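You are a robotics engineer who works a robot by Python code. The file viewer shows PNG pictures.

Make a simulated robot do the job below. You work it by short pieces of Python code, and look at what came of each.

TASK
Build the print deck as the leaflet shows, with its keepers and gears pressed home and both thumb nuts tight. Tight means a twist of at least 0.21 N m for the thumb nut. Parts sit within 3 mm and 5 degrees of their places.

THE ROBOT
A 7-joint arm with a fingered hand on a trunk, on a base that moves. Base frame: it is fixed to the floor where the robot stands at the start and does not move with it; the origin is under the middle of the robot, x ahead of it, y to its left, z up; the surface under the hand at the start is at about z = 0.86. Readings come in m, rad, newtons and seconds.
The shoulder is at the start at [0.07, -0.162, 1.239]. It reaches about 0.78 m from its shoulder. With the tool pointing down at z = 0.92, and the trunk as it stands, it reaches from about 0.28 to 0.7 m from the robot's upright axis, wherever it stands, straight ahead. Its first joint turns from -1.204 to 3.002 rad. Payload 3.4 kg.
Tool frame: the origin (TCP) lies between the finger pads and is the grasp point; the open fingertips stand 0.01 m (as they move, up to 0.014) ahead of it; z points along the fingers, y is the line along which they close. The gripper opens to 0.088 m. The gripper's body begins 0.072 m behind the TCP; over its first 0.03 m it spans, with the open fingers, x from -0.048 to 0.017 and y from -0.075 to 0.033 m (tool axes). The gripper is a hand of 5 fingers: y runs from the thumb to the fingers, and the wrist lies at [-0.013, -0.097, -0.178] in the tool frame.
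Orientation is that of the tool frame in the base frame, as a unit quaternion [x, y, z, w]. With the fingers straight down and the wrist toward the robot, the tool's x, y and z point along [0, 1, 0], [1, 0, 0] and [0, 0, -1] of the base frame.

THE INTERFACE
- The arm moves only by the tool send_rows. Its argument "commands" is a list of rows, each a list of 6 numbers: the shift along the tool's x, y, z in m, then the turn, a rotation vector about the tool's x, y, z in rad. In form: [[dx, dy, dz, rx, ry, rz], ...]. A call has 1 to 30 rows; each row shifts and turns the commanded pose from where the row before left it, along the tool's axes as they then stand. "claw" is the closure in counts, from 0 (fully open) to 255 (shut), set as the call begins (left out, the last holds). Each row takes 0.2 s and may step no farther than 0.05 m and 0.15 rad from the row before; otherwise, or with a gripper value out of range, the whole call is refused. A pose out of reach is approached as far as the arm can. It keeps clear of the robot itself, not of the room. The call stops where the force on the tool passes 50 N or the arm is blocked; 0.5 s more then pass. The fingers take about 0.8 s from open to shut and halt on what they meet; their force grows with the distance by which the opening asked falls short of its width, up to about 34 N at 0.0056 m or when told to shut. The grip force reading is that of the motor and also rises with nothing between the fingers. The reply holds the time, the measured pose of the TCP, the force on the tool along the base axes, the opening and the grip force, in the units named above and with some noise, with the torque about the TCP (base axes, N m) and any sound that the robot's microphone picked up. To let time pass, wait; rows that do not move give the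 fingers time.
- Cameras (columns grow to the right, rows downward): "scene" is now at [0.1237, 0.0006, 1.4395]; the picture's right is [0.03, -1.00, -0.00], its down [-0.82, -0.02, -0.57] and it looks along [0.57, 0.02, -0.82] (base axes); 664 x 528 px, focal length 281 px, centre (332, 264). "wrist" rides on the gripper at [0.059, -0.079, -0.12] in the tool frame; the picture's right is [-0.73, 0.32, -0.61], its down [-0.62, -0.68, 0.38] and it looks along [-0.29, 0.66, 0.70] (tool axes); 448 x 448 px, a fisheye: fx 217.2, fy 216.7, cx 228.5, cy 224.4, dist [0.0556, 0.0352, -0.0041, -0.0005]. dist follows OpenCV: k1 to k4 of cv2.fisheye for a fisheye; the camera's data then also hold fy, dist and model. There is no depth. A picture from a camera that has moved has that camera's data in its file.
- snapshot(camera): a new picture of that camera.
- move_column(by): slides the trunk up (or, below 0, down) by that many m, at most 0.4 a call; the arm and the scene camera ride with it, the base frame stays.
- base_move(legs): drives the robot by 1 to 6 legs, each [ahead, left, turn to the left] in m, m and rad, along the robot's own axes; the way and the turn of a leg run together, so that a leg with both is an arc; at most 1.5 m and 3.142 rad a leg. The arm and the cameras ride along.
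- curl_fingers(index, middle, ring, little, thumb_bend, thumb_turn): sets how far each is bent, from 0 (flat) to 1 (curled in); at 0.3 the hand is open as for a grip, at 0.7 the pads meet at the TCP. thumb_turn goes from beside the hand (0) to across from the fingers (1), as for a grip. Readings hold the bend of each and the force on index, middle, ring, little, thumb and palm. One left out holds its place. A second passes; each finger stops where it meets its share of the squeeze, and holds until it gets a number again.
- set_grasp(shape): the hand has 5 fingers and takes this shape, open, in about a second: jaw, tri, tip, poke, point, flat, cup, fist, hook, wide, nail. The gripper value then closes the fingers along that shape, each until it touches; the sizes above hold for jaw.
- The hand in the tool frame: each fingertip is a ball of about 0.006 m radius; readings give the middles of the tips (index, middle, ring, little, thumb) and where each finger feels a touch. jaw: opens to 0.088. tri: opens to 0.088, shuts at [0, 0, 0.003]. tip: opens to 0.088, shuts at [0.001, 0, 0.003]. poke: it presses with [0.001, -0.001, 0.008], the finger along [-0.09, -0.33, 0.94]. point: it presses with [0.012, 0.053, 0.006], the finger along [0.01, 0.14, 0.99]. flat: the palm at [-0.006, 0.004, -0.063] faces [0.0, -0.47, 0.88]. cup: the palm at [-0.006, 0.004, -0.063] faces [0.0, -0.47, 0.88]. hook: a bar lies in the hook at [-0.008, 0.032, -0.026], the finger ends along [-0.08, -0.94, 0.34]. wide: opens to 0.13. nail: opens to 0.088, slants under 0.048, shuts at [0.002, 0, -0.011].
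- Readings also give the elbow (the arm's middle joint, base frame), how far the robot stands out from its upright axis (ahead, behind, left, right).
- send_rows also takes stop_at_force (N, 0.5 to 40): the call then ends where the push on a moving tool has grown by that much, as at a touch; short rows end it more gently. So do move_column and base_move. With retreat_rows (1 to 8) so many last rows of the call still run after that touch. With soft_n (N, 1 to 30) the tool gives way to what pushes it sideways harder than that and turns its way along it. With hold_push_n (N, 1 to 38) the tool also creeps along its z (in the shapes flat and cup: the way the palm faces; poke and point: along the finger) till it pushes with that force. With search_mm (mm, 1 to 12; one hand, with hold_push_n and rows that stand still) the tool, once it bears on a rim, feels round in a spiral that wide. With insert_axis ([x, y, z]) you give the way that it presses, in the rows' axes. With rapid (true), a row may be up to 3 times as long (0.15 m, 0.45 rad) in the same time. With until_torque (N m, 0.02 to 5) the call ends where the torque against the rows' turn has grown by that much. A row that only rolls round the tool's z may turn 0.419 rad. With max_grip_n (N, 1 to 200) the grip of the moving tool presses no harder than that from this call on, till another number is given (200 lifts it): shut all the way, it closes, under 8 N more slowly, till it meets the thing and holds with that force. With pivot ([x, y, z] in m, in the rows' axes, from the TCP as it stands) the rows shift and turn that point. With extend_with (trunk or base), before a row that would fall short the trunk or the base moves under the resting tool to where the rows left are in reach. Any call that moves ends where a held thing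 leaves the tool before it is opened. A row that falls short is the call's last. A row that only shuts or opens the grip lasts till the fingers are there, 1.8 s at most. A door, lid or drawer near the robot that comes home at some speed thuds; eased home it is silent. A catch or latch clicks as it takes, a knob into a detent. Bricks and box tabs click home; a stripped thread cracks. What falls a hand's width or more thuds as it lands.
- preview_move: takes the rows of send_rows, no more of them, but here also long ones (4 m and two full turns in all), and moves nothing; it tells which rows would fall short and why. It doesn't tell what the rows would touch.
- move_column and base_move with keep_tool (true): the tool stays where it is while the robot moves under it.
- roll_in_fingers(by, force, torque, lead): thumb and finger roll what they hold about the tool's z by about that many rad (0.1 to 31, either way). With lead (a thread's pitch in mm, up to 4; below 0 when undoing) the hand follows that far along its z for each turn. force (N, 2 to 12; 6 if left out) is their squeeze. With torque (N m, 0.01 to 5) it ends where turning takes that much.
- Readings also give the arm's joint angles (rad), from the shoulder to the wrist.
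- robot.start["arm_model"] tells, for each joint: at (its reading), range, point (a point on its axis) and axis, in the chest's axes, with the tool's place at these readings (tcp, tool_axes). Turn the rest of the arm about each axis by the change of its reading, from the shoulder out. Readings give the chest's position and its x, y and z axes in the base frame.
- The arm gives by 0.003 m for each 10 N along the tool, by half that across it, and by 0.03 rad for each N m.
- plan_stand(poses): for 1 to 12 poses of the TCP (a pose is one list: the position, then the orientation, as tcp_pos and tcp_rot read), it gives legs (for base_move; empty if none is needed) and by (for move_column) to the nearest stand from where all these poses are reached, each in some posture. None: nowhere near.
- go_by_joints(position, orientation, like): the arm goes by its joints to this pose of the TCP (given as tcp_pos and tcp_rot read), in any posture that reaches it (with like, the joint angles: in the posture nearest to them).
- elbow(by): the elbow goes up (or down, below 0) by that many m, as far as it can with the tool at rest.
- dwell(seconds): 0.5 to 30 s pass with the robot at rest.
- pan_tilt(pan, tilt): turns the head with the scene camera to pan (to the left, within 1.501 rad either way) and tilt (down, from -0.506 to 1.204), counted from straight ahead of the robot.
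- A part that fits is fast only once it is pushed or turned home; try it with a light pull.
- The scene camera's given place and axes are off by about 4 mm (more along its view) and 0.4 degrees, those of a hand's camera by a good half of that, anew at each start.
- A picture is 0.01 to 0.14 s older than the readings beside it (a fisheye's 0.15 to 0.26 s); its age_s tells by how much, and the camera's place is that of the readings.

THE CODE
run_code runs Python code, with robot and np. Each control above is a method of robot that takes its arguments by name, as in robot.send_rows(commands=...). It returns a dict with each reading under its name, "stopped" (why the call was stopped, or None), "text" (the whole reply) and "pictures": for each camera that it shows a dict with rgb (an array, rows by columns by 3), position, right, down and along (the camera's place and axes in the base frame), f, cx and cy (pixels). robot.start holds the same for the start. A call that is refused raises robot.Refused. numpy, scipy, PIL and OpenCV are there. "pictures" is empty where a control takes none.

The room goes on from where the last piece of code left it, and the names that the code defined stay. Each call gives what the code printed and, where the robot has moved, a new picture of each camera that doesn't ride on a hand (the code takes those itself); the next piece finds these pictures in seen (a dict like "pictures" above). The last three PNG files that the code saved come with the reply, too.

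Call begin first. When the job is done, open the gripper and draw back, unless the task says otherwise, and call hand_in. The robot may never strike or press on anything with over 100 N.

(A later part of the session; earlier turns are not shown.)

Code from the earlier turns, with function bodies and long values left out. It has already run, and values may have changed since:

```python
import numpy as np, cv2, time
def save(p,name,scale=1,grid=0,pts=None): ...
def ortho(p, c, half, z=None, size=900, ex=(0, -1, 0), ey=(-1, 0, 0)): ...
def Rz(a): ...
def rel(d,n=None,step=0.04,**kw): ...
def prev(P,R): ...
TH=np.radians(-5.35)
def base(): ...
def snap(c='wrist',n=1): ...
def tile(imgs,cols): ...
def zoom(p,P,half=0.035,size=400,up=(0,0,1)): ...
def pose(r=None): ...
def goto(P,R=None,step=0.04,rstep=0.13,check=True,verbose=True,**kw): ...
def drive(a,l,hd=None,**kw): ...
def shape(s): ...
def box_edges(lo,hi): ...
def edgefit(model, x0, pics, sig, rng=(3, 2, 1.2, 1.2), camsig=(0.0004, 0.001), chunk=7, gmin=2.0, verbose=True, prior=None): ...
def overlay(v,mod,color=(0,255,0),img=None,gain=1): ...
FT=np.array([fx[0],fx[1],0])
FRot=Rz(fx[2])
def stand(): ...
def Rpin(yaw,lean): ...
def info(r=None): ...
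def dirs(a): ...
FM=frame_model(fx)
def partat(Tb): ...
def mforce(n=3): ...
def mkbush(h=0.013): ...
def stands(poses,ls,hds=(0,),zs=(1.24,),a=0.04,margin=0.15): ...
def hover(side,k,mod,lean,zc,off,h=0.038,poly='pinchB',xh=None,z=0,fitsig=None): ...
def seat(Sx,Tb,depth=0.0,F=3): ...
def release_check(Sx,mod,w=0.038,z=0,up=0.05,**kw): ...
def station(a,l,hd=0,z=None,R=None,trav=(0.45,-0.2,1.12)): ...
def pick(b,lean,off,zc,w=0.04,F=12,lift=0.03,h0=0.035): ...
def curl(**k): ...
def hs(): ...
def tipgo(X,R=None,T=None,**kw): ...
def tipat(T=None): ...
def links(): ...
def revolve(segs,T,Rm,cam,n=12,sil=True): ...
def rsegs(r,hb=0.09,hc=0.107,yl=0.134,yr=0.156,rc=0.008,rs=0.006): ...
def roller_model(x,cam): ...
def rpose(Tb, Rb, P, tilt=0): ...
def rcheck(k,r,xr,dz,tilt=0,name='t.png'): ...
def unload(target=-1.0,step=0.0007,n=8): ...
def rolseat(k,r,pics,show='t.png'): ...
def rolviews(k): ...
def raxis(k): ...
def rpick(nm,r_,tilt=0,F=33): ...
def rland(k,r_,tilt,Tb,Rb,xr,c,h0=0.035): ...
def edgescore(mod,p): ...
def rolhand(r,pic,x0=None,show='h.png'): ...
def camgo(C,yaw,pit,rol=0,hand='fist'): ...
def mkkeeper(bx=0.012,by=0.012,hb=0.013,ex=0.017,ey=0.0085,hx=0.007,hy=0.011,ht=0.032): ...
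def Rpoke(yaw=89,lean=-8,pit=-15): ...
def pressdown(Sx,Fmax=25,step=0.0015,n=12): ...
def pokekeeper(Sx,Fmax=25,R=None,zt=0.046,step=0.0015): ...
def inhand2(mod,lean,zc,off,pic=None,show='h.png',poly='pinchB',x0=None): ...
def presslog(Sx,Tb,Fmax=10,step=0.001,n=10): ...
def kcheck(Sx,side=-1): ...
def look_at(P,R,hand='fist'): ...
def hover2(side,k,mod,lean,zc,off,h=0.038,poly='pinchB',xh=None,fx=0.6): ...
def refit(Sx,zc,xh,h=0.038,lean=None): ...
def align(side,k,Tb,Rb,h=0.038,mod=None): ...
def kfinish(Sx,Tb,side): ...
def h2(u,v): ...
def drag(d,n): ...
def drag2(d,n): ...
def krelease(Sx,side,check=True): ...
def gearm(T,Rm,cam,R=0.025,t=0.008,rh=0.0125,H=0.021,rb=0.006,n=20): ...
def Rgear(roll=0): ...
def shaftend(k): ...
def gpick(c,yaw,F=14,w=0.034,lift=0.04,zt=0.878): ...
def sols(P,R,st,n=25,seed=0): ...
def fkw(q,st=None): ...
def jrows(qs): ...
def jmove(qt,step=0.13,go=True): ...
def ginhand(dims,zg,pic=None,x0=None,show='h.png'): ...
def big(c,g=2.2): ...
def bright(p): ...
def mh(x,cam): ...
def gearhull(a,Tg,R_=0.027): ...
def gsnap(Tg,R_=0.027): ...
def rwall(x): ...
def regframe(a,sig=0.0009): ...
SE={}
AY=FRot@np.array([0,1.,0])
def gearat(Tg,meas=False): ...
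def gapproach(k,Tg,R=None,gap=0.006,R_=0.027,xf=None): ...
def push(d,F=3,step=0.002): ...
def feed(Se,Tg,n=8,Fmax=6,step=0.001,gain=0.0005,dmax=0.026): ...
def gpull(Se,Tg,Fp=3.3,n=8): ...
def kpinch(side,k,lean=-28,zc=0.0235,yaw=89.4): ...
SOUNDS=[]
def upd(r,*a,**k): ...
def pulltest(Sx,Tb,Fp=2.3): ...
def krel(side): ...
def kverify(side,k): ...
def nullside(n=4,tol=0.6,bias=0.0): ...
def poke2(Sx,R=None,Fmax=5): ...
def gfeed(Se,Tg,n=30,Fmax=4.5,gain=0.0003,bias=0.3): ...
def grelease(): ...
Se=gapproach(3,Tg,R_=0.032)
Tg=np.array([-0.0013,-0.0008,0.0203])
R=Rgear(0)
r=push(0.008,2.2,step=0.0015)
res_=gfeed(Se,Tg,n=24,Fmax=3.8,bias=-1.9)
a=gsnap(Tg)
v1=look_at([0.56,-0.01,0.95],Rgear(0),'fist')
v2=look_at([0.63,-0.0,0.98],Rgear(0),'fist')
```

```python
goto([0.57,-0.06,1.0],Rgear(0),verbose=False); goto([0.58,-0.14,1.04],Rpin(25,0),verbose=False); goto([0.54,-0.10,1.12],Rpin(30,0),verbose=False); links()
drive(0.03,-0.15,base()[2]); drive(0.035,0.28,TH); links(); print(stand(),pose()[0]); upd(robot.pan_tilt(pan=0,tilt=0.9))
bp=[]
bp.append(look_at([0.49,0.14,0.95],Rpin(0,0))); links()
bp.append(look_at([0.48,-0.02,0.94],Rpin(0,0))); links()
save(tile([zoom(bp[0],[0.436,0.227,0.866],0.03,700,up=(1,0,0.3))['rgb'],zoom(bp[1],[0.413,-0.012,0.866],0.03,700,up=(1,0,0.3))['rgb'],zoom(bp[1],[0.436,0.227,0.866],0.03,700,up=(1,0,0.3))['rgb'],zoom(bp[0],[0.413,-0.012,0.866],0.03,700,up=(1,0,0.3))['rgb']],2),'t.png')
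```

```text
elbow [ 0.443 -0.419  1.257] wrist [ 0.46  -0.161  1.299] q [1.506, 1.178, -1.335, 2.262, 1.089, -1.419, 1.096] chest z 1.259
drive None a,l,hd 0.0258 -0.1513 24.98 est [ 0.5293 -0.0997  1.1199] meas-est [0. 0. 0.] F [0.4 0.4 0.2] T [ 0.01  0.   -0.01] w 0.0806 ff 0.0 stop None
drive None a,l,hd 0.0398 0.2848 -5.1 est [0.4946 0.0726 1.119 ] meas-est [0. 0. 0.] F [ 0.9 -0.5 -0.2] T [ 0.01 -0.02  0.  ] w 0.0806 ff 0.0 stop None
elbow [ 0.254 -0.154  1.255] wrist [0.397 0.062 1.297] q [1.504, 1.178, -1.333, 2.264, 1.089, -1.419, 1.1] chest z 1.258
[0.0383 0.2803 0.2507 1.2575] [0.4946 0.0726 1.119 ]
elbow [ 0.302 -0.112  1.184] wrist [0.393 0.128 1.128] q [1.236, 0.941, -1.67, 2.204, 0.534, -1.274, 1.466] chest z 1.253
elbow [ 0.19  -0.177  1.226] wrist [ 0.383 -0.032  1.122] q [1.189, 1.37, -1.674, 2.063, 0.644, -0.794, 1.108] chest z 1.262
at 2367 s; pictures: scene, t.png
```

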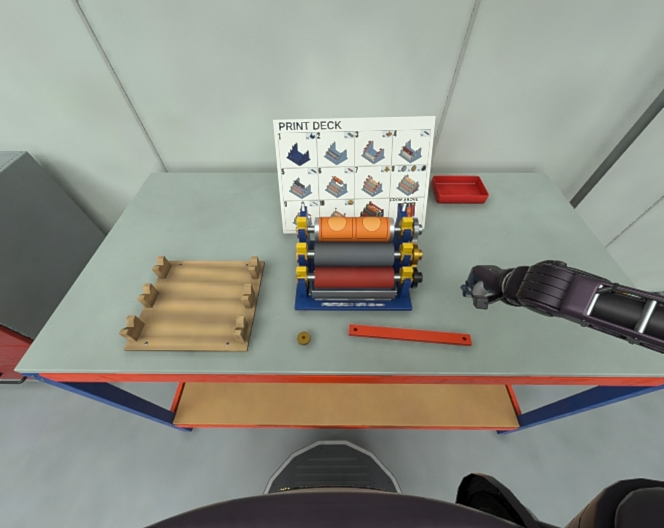

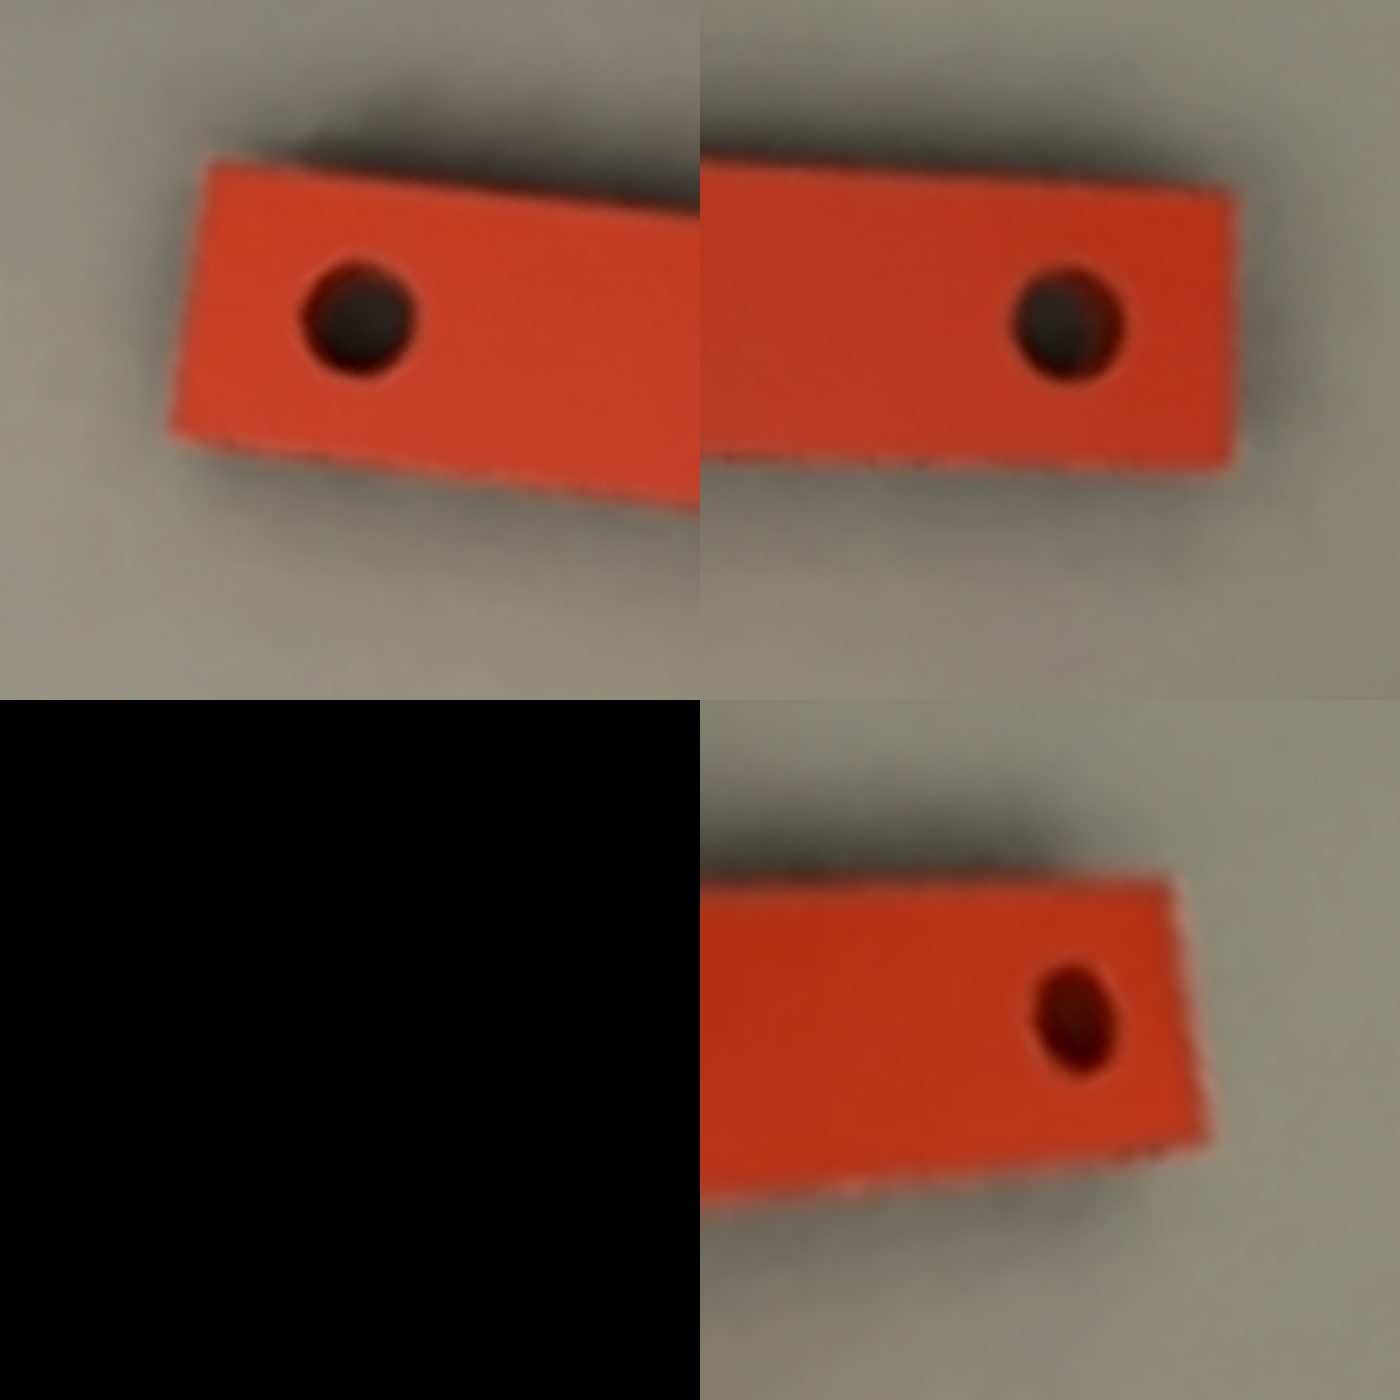

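```python
import inspect
info()
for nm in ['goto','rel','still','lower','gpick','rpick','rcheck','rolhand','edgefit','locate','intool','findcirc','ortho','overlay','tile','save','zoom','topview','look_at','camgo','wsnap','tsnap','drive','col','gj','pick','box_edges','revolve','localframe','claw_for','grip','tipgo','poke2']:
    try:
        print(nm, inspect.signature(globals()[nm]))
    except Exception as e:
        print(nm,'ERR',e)
save(tile([bp[0]['rgb'],bp[1]['rgb']]),'bp.png')
```

```text
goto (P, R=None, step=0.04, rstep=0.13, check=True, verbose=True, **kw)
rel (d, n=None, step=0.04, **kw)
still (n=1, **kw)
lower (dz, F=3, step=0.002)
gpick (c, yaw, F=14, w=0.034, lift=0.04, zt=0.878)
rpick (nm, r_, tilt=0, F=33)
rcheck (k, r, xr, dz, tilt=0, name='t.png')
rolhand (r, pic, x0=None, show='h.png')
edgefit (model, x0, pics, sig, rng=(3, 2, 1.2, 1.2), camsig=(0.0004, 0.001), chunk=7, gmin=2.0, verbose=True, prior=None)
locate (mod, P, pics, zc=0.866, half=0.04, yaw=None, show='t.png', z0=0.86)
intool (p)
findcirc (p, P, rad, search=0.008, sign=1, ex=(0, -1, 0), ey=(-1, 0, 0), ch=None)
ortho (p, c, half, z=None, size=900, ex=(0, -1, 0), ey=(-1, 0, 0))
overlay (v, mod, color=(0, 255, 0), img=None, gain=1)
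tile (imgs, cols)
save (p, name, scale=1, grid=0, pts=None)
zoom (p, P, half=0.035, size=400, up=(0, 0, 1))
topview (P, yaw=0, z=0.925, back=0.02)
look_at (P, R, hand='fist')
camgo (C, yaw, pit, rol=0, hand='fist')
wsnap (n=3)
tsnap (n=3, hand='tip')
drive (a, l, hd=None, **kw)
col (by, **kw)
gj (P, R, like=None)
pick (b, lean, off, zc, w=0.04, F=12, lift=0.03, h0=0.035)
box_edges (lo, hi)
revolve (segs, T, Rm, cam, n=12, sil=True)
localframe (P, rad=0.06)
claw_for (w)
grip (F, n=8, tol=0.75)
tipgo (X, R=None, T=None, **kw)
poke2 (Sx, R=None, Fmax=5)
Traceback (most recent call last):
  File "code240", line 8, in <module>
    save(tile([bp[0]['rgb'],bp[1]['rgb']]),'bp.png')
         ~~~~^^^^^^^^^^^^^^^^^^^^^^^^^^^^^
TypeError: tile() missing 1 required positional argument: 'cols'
at 2367 s; pictures: none, as the robot has not moved
```

```python
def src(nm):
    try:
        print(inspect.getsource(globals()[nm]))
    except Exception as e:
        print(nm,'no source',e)
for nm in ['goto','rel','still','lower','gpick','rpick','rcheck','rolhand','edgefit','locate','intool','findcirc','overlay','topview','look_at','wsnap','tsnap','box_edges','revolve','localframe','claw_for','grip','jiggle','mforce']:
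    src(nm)
print(info())
save(tile([bp[0]['rgb'],bp[1]['rgb']],2),'bp.png')
```

```text
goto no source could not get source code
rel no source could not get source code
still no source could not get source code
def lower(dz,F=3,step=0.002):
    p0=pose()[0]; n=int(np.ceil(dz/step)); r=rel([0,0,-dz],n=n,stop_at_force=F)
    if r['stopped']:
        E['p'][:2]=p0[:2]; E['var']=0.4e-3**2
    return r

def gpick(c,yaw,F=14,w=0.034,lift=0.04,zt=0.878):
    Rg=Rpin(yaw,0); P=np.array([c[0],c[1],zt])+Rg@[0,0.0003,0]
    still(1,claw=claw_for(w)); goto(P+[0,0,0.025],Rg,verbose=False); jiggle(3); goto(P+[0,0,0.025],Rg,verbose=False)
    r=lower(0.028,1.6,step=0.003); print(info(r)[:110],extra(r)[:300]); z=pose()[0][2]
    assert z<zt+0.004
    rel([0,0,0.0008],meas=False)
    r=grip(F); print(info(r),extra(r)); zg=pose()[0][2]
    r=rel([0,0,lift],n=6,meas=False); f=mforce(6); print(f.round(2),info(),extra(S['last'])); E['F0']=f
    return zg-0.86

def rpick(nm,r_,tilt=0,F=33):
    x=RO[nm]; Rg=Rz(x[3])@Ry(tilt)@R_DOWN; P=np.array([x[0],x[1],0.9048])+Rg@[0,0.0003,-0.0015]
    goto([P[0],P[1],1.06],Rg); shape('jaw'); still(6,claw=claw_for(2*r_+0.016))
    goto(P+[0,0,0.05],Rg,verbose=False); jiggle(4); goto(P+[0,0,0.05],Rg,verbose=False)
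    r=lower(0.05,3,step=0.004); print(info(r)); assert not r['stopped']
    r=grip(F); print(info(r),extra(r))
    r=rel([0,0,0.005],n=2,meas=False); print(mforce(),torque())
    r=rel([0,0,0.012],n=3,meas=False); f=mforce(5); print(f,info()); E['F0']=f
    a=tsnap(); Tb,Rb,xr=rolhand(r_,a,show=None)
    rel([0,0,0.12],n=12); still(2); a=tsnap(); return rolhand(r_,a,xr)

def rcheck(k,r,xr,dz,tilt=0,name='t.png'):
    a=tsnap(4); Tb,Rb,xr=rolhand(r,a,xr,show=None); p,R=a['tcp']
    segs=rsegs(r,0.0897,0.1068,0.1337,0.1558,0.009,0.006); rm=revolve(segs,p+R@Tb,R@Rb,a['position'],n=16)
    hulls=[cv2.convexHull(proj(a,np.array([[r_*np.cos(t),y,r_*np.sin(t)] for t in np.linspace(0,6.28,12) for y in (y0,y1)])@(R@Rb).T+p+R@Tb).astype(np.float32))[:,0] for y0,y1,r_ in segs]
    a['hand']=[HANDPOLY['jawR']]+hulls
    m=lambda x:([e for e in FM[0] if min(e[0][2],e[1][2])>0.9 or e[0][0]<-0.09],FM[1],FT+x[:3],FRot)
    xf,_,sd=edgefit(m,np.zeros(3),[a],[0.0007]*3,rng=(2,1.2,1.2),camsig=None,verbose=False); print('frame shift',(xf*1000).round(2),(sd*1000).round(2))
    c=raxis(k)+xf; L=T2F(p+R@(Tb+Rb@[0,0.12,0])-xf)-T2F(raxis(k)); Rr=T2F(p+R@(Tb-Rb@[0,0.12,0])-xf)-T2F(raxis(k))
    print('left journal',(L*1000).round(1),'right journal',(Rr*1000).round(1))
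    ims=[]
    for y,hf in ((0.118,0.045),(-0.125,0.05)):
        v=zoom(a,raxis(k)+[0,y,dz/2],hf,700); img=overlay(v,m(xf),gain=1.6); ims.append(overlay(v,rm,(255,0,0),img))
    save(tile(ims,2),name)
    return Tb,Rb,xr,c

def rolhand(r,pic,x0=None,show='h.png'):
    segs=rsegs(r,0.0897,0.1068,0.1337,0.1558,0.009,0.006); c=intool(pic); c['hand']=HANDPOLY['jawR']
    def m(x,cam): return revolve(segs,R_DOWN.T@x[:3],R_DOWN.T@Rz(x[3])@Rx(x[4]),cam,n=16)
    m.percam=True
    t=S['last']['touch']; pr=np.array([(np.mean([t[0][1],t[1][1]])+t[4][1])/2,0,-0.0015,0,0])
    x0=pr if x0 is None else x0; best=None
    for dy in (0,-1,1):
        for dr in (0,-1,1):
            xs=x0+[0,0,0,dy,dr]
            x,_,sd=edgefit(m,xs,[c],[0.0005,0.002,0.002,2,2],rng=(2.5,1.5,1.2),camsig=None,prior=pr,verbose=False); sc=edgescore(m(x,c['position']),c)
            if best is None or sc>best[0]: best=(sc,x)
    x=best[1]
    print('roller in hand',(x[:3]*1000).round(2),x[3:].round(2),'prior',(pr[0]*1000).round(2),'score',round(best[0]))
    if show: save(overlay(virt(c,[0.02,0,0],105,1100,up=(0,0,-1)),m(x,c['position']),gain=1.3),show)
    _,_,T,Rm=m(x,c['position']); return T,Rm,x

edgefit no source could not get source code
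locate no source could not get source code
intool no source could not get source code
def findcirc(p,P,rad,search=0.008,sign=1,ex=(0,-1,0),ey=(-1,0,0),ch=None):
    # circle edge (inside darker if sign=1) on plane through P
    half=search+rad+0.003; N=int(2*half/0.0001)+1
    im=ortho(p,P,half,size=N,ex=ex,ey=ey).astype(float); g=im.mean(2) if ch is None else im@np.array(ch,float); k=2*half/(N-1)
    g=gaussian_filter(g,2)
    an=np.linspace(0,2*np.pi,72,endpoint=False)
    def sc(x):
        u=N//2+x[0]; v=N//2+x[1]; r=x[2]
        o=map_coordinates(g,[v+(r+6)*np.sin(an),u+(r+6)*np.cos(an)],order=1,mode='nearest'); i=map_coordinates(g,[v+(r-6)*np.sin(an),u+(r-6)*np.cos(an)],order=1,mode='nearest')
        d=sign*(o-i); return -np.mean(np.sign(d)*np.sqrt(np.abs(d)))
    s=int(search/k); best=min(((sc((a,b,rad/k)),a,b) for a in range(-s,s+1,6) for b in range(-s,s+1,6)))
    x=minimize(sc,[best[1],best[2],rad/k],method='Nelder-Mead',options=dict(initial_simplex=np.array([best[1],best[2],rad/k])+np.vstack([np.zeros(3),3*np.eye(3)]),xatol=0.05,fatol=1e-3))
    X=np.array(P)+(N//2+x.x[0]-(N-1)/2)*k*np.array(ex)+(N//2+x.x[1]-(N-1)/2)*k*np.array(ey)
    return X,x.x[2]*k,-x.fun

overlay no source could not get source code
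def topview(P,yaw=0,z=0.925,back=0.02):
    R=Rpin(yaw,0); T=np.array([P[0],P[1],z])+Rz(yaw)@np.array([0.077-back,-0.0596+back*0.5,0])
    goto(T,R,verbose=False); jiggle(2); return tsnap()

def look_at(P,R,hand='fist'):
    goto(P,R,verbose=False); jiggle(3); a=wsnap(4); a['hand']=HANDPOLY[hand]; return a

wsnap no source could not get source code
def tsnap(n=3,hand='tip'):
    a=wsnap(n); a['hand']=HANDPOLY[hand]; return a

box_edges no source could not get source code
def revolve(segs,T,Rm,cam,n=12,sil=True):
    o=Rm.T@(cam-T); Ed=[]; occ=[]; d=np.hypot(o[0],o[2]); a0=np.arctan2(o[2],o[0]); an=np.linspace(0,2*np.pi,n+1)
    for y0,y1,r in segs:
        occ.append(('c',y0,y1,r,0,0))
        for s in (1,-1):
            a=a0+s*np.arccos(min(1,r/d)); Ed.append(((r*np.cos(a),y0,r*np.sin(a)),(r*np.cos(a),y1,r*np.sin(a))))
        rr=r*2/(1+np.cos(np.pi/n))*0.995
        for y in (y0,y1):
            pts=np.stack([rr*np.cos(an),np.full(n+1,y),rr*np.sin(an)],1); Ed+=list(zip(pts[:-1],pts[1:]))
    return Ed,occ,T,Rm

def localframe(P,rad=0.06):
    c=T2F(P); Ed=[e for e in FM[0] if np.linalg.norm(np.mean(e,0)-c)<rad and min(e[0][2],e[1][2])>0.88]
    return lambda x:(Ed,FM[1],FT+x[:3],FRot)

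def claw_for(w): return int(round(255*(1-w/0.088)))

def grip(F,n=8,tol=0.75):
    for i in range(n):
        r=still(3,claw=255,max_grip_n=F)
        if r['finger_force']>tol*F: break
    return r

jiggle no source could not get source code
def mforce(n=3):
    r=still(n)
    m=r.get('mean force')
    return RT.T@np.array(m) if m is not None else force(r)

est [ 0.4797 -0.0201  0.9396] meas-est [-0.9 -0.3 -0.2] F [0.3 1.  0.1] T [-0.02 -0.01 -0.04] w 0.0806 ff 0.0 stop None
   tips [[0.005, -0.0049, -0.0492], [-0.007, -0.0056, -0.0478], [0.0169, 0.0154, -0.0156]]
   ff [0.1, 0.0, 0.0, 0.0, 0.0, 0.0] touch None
at 2367 s; pictures: bp.png
```

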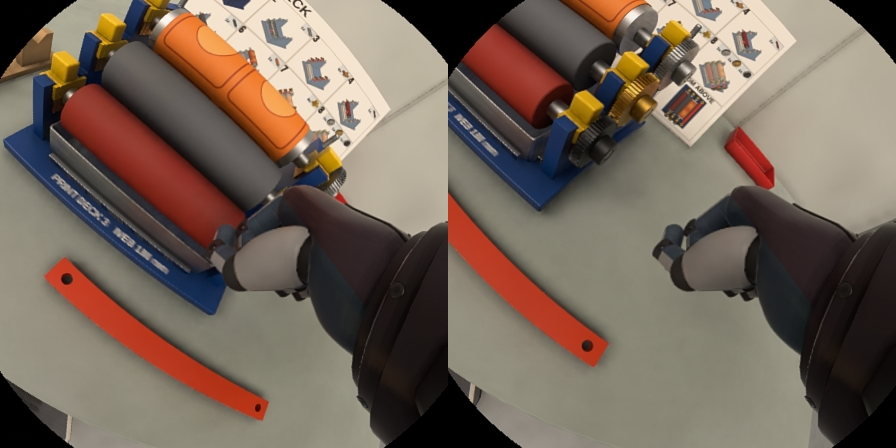

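```python
def barm(T,Rm,L=0.133,Wd=0.012,h=0.008,rh=0.00485,sp=0.12):
    Ed=list(box_edges(np.array([-Wd,-L,0]),np.array([Wd,L,h])))
    an=np.linspace(0,2*np.pi,9)
    for s in (1,-1):
        pts=np.stack([rh*np.cos(an),s*sp+rh*np.sin(an),np.full(9,h)],1); Ed+=list(zip(pts[:-1],pts[1:]))
    return Ed,[('b',np.array([-Wd,-L,0]),np.array([Wd,L,h]))],T,Rm
print(FM[1][:3]); print(type(FM[0][0]),FM[0][0])
sc=snap('scene'); save(sc,'sc.png',scale=1.5)
ims=[ortho(bp[0],[0.438,0.226,0.868],0.03,size=500),ortho(bp[0],[0.415,-0.014,0.868],0.03,size=500),ortho(bp[1],[0.415,-0.014,0.868],0.03,size=500)]
save(tile(ims,3),'t.png')
print(bp[0]['position'],bp[1]['position'])
```

```text
[((np.float64(-0.0684517146866909), np.float64(0.11195895029368894), 0.86), (np.float64(-0.05489164286168512), np.float64(0.1274806455359257), np.float64(0.9396709610814591))), ((np.float64(-0.05549164286168513), np.float64(0.11195895029368894), 0.86), (np.float64(-0.02939193529249564), np.float64(0.1274806455359257), np.float64(0.9097360181004077))), ((np.float64(-0.029991935292495643), np.float64(0.11195895029368894), 0.86), (np.float64(-0.020708857950395475), np.float64(0.1274806455359257), np.float64(0.9396709610814591)))]
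<class 'tuple'> ((np.float64(-0.0681517146866909), np.float64(0.11195895029368894), np.float64(0.8726338587347747)), (np.float64(-0.0681517146866909), np.float64(0.11195895029368894), np.float64(0.9396709610814591)))
[0.4125 0.1989 1.0702] [0.4026 0.0392 1.0596]
at 2367 s; pictures: sc.png, t.png
```

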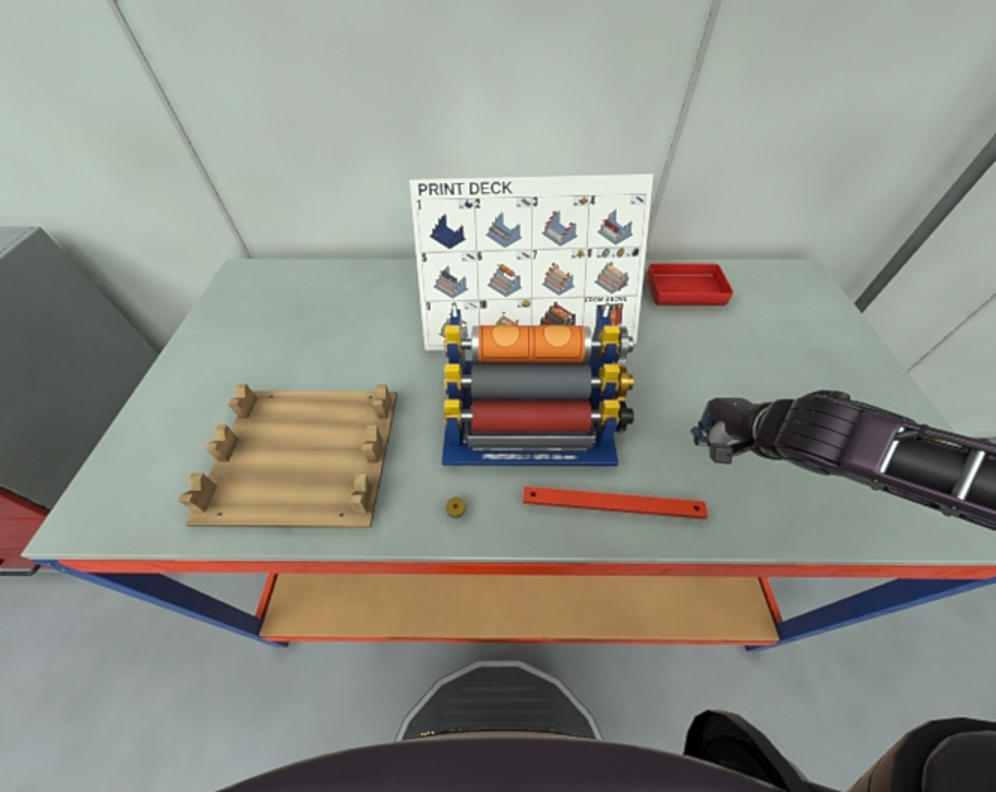

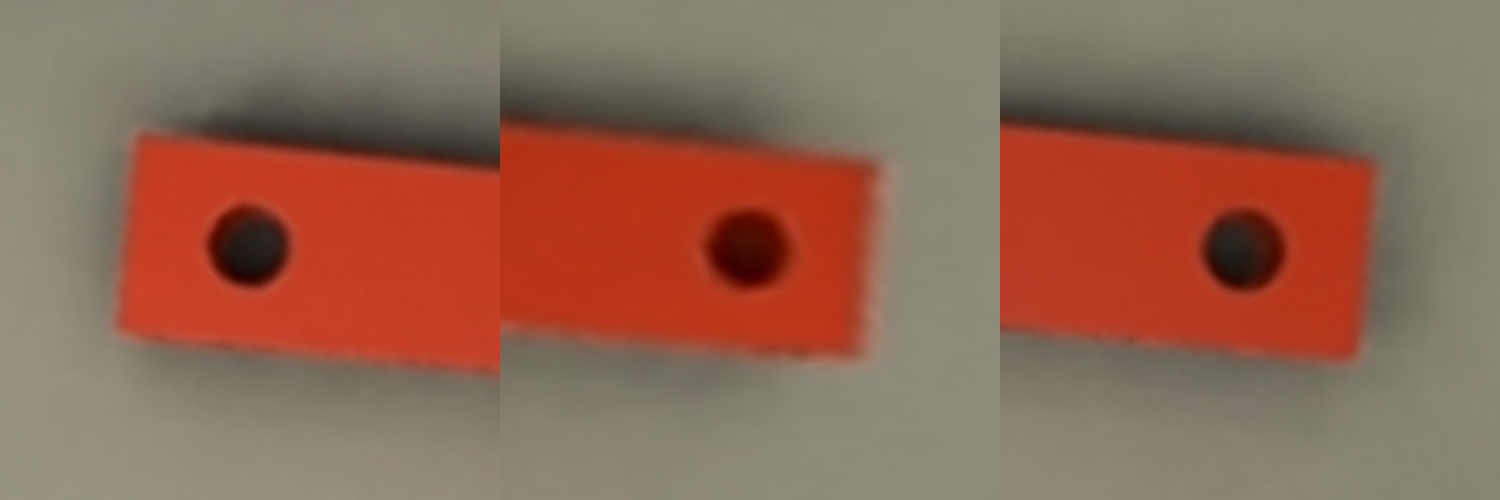

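```python
def barm(T,Rm,L=0.134,Wd=0.012,h=0.008,rh=0.00485,sp=0.12):
    Ed=list(box_edges(np.array([-Wd,-L,0]),np.array([Wd,L,h])))
    an=np.linspace(0,2*np.pi,9); rr=rh*2/(1+np.cos(np.pi/8))
    for s in (1,-1):
        pts=np.stack([rr*np.cos(an),s*sp+rr*np.sin(an),np.full(9,h)],1); Ed+=list(zip(pts[:-1],pts[1:]))
    return Ed,[((-Wd+2e-4,-L+2e-4,0),(Wd-2e-4,L-2e-4,h-2e-4))],T,Rm
m=lambda x:barm(np.array([x[0],x[1],0.86]),Rz(x[2]),*x[3:8])
x0=np.array([0.4266,0.106,-5.5,0.134,0.012,0.008,0.00485,0.12])
xb,cs,sd=edgefit(m,x0,bp,[0.002,0.002,1,0.002,0.001,0.002,0.0005,0.001])
print(xb.round(5),sd.round(5))
ims=[overlay(zoom(p,P,0.03,500,up=(1,0,0)),m(xb)) for p,P in ((bp[0],[0.438,0.226,0.868]),(bp[0],[0.415,-0.014,0.868]),(bp[1],[0.415,-0.014,0.868]))]
save(tile(ims,3),'t.png')
```

```text
edgefit n 74 rms 0.4
[ 0.4268  0.1064 -5.5525  0.135   0.012   0.0082  0.0049  0.1203] [0.0003 0.0003 0.0624 0.0005 0.0001 0.0009 0.0001 0.0004]
at 2367 s; pictures: t.png
```

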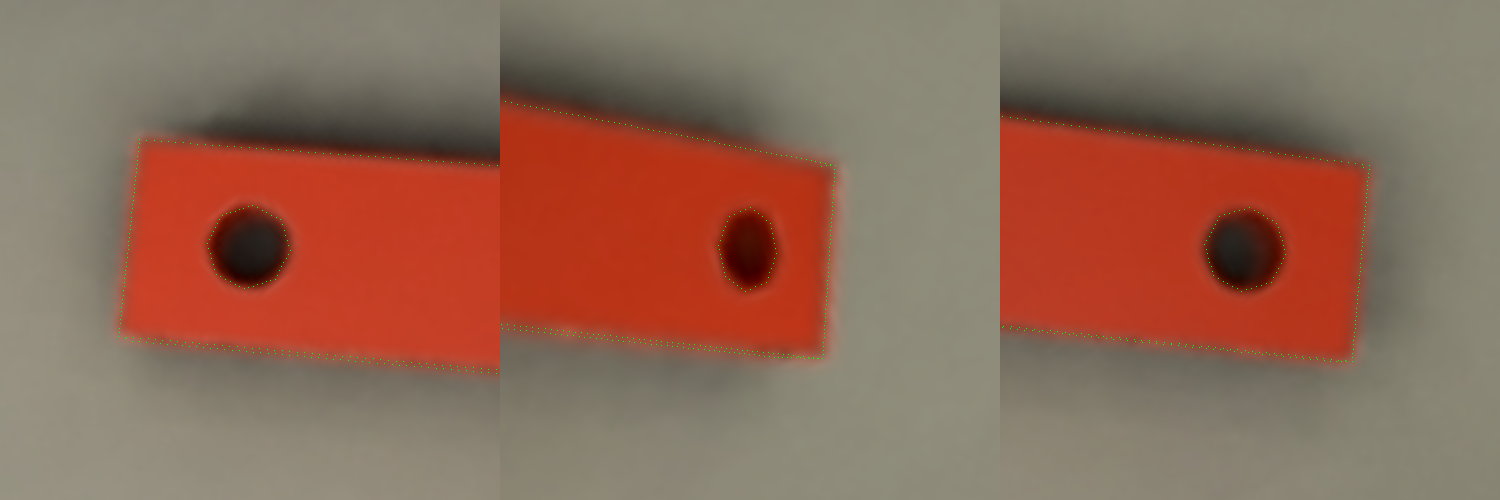

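```python
XB=xb.copy()
R0=Rpin(0,0)
goto([0.48,-0.02,1.10],R0,verbose=False)
sp=[]
for P in ([0.66,0.02,1.09],[0.67,0.12,1.075],[0.674,0.227,1.075],[0.67,0.33,1.075]):
    print(prev(P,R0))
    sp.append(look_at(P,R0)); print(info()[:120])
save(tile([p['rgb'] for p in sp],2),'t.png')
ims=[zoom(p,P,0.03,400) for P in ([0.673,0.107,1.015],[0.675,0.347,1.015]) for p in sp]
save(tile([v['rgb'] for v in ims],4),'u.png')
```

```text
every row is in reach
fingertips at the last pose, as now bent (base frame): [[0.655, -0.036, 1.14], [0.653, -0.049, 1.139], [0.649, -0.061, 1.143], [0.649, -0.072, 1.147], [0.676, -0.026, 1.107]]
est [0.6602 0.0202 1.0903] meas-est [-1.  -0.2  1. ] F [-0.5 -0.   0.2] T [-0.    0.02  0.  ] w 0.0806 ff 0.1 stop None

every row is in reach
fingertips at the last pose, as now bent (base frame): [[0.674, 0.062, 1.125], [0.672, 0.049, 1.124], [0.668, 0.038, 1.128], [0.668, 0.027, 1.132], [0.695, 0.072, 1.092]]
est [0.6699 0.1198 1.0754] meas-est [-0.  -1.4  0.5] F [-0.5 -1.2 -0.2] T [-0.01 -0.01 -0.02] w 0.0806 ff 0.1 stop None

every row is in reach
fingertips at the last pose, as now bent (base frame): [[0.688, 0.168, 1.125], [0.686, 0.156, 1.124], [0.682, 0.144, 1.128], [0.682, 0.133, 1.132], [0.709, 0.179, 1.092]]
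est [0.674  0.227  1.0749] meas-est [ 1.3 -0.  -0.2] F [ 0.5 -0.2  1.2] T [ 0.02  0.02 -0.04] w 0.0806 ff 0.1 stop None

every row is in reach
fingertips at the last pose, as now bent (base frame): [[0.694, 0.271, 1.125], [0.692, 0.259, 1.124], [0.688, 0.247, 1.128], [0.688, 0.236, 1.132], [0.715, 0.281, 1.092]]
est [0.6703 0.3299 1.0751] meas-est [ 0.3 -0.3  0.6] F [-0.4  0.1 -0.8] T [-0.03  0.01 -0.03] w 0.0806 ff 0.1 stop None
at 2380 s; pictures: scene, t.png, u.png
```

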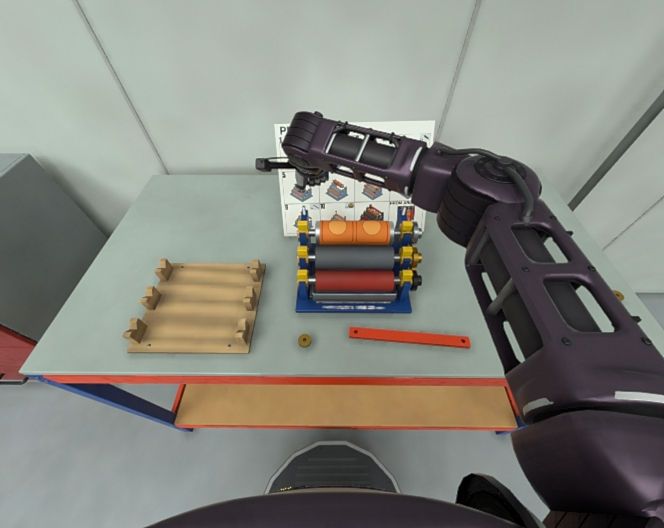

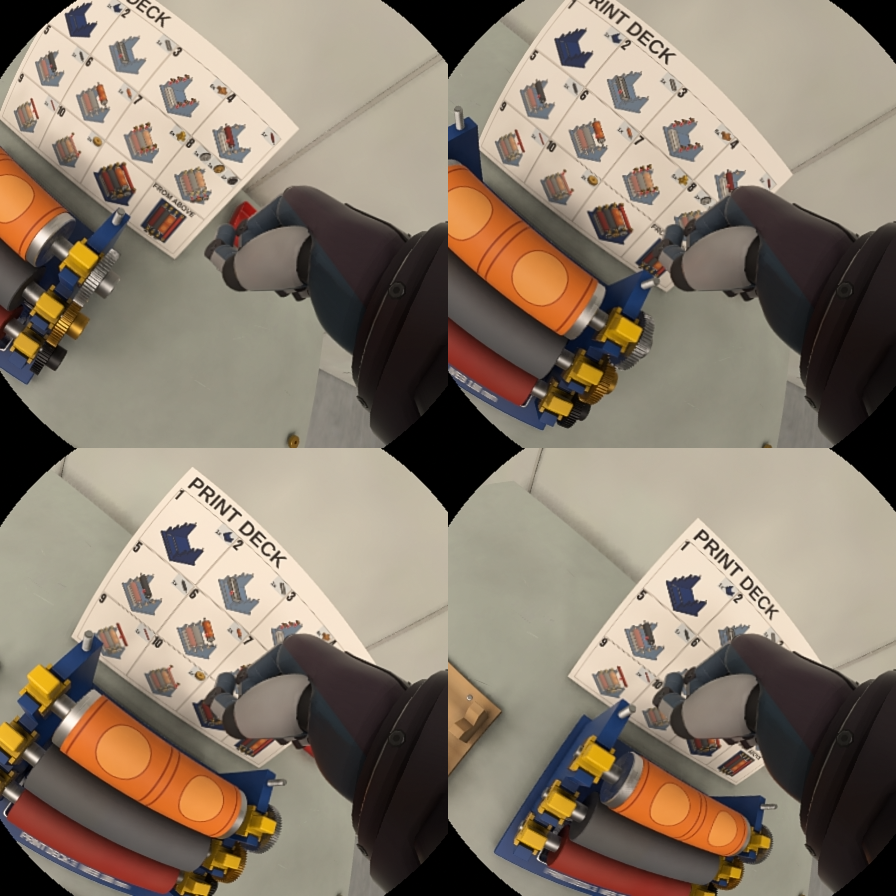

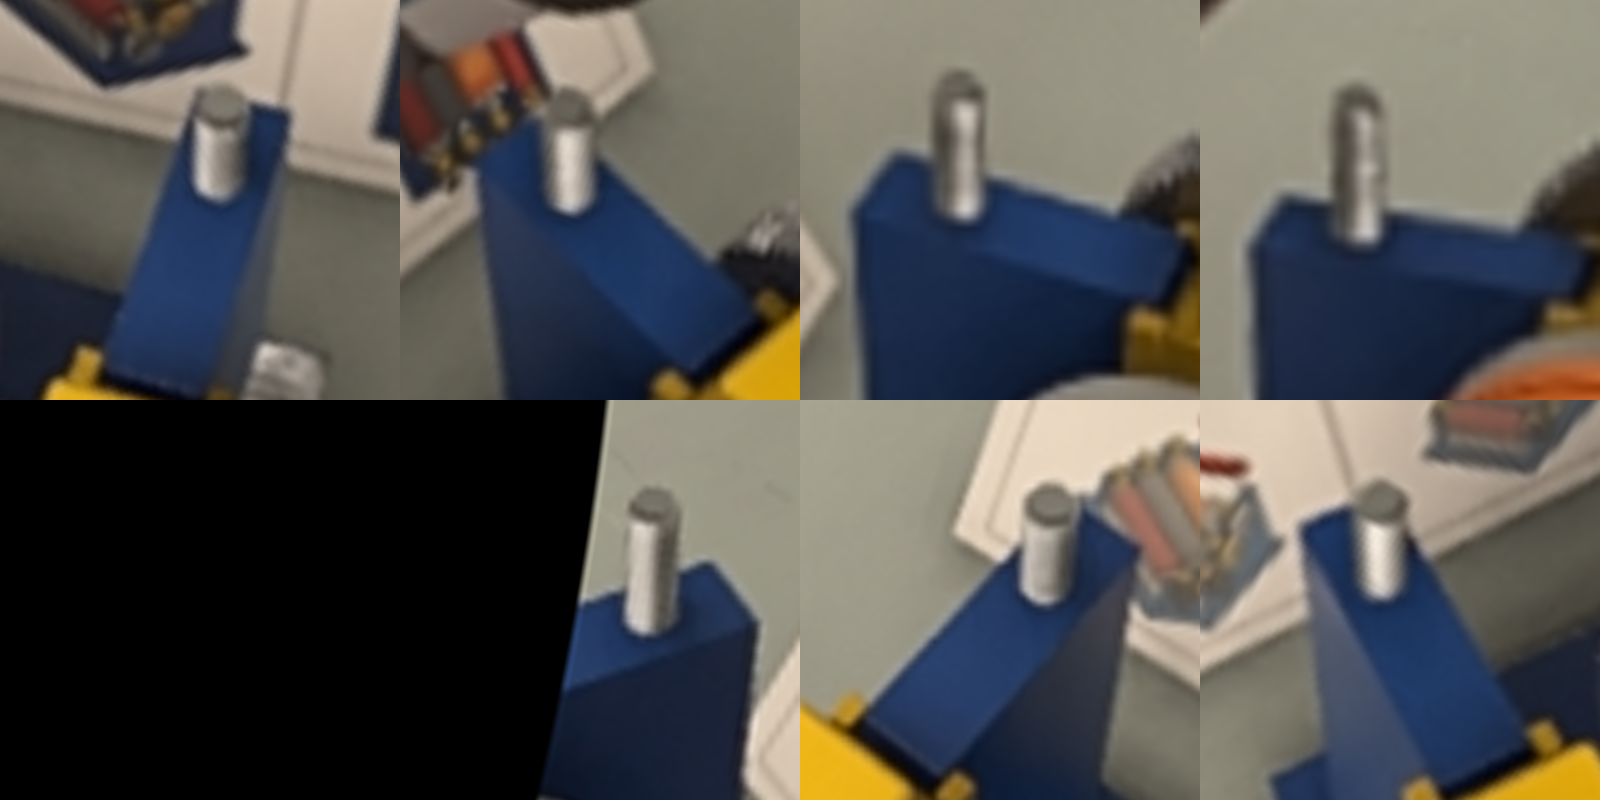

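```python
def studE(c,r,z0,z1,cam_local,n=8):
    # edges of a vertical cylinder in local coords
    o=cam_local-np.array([c[0],c[1],0]); d=np.hypot(o[0],o[1]); a0=np.arctan2(o[1],o[0]); Ed=[]
    for s in (1,-1):
        a=a0+s*np.arccos(r/d); Ed.append(((c[0]+r*np.cos(a),c[1]+r*np.sin(a),z0),(c[0]+r*np.cos(a),c[1]+r*np.sin(a),z1)))
    rr=r*2/(1+np.cos(np.pi/n))
    an=a0+np.linspace(0,2*np.pi,n+1); pts=np.stack([c[0]+rr*np.cos(an),c[1]+rr*np.sin(an),np.full(n+1,z1)],1); Ed+=list(zip(pts[:-1],pts[1:]))
    an=a0+np.linspace(-np.pi/2,np.pi/2,5); pts=np.stack([c[0]+rr*np.cos(an),c[1]+rr*np.sin(an),np.full(5,z0)],1); Ed+=list(zip(pts[:-1],pts[1:]))
    return Ed
REAR=[e for e in FM[0] if min(e[0][0],e[1][0])>0.05 and max(e[0][2],e[1][2])>0.95]
print(len(REAR),FT); 
for e in REAR[:30]: print(np.round(e[0],4),np.round(e[1],4))
def studm(x,cam):
    T=FT+x[:3]; Rm=FRot@Rz(x[3]); cl=Rm.T@(cam-T)
    Ed=list(REAR)
    for s in (1,-1): Ed+=studE((x[4],s*x[5]),x[6],x[7],x[8],cl)
    return Ed,FM[1],T,Rm
studm.percam=True
x0=np.array([0,0,0,0,0.093,0.12,0.004,1.008,1.033])
xs,cs,sd=edgefit(studm,x0,sp,[0.001,0.001,0.001,0.2,0.003,0.001,0.0005,0.001,0.003],rng=(4,2.5,1.5,1.2))
print(xs.round(5),sd.round(5)); print(cs)
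ims=[overlay(zoom(p,P,0.03,400),studm(xs,p['position'])) for P in ([0.679,0.107,1.015],[0.681,0.347,1.015]) for p in sp]
save(tile(ims,4),'u.png')
```

```text
18 [0.587  0.2272 0.    ]
[0.0588 0.112  0.9782] [0.0588 0.1275 0.9782]
[0.0588 0.112  0.9782] [0.0588 0.112  1.0082]
[0.0588 0.1275 0.9782] [0.0588 0.1275 1.0082]
[0.0588 0.112  1.0082] [0.0588 0.1275 1.0082]
[0.0588 0.112  1.0082] [0.109  0.112  1.0082]
[0.0588 0.1275 1.0082] [0.109  0.1275 1.0082]
[0.109  0.112  1.0082] [0.109  0.1275 1.0082]
[0.109  0.112  1.0082] [0.109  0.112  0.8726]
[0.109  0.1275 1.0082] [0.109  0.1275 0.8726]
[ 0.0588 -0.1275  0.9782] [ 0.0588 -0.112   0.9782]
[ 0.0588 -0.1275  0.9782] [ 0.0588 -0.1275  1.0082]
[ 0.0588 -0.112   0.9782] [ 0.0588 -0.112   1.0082]
[ 0.0588 -0.1275  1.0082] [ 0.0588 -0.112   1.0082]
[ 0.0588 -0.1275  1.0082] [ 0.109  -0.1275  1.0082]
[ 0.0588 -0.112   1.0082] [ 0.109  -0.112   1.0082]
[ 0.109  -0.1275  1.0082] [ 0.109  -0.112   1.0082]
[ 0.109  -0.1275  1.0082] [ 0.109  -0.1275  0.8726]
[ 0.109  -0.112   1.0082] [ 0.109  -0.112   0.8726]
edgefit n 213 rms 0.59
[ 0.0004 -0.0001  0.0004 -0.077   0.0943  0.1196  0.0037  1.0087  1.0315] [0.0003 0.0002 0.0003 0.0462 0.0002 0.0001 0.0001 0.0003 0.0002]
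[[ 0.      0.0003 -0.      0.0001 -0.0001  0.    ]
 [-0.0001 -0.0004  0.0005 -0.0004 -0.0002 -0.0003]
 [-0.0003  0.0005 -0.0009  0.0012  0.0006  0.0008]
 [ 0.0003 -0.0004  0.0004 -0.001  -0.0004 -0.0001]]
at 2380 s; pictures: u.png
```

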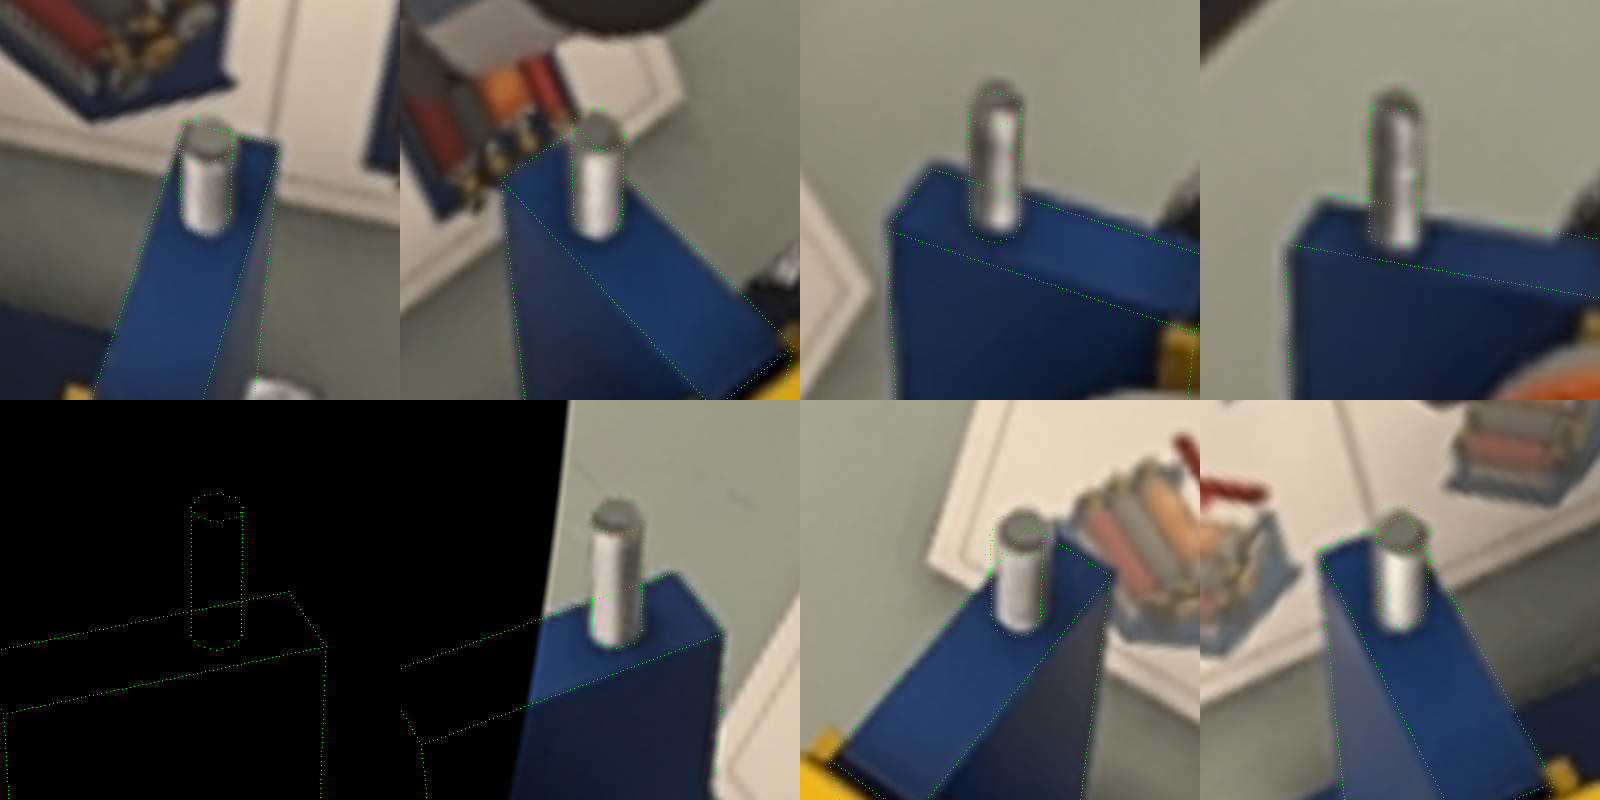

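```python
STUD={s:FT+xs[:3]*[1,1,0]+FRot@Rz(xs[3])@np.array([xs[4],s*0.12,0])+[0,0,1.032] for s in (1,-1)}
print(STUD)
# leaflet plane
def leafP(u,v): # u: y coordinate, v: distance up the sheet
    d=np.array([0.149,0,0.265]); d/=np.linalg.norm(d); return np.array([0.751,u,0.86])+v*d
dL=np.array([0.149,0,0.265]); dL/=np.linalg.norm(dL)
lp=look_at([0.70,0.26,1.055],R0)
ims=[ortho(p,leafP(y,0.06),0.06,size=600,ex=(0,-1,0),ey=-dL) for p,y in ((sp[1],0.37),(sp[1],0.27),(sp[1],0.17),(lp,0.37),(lp,0.27),(sp[0],0.07))]
save(tile(ims,3),'u.png')
```

```text
{1: array([0.6831, 0.346 , 1.032 ]), -1: array([0.6802, 0.106 , 1.032 ])}
at 2382 s; pictures: scene, u.png
```

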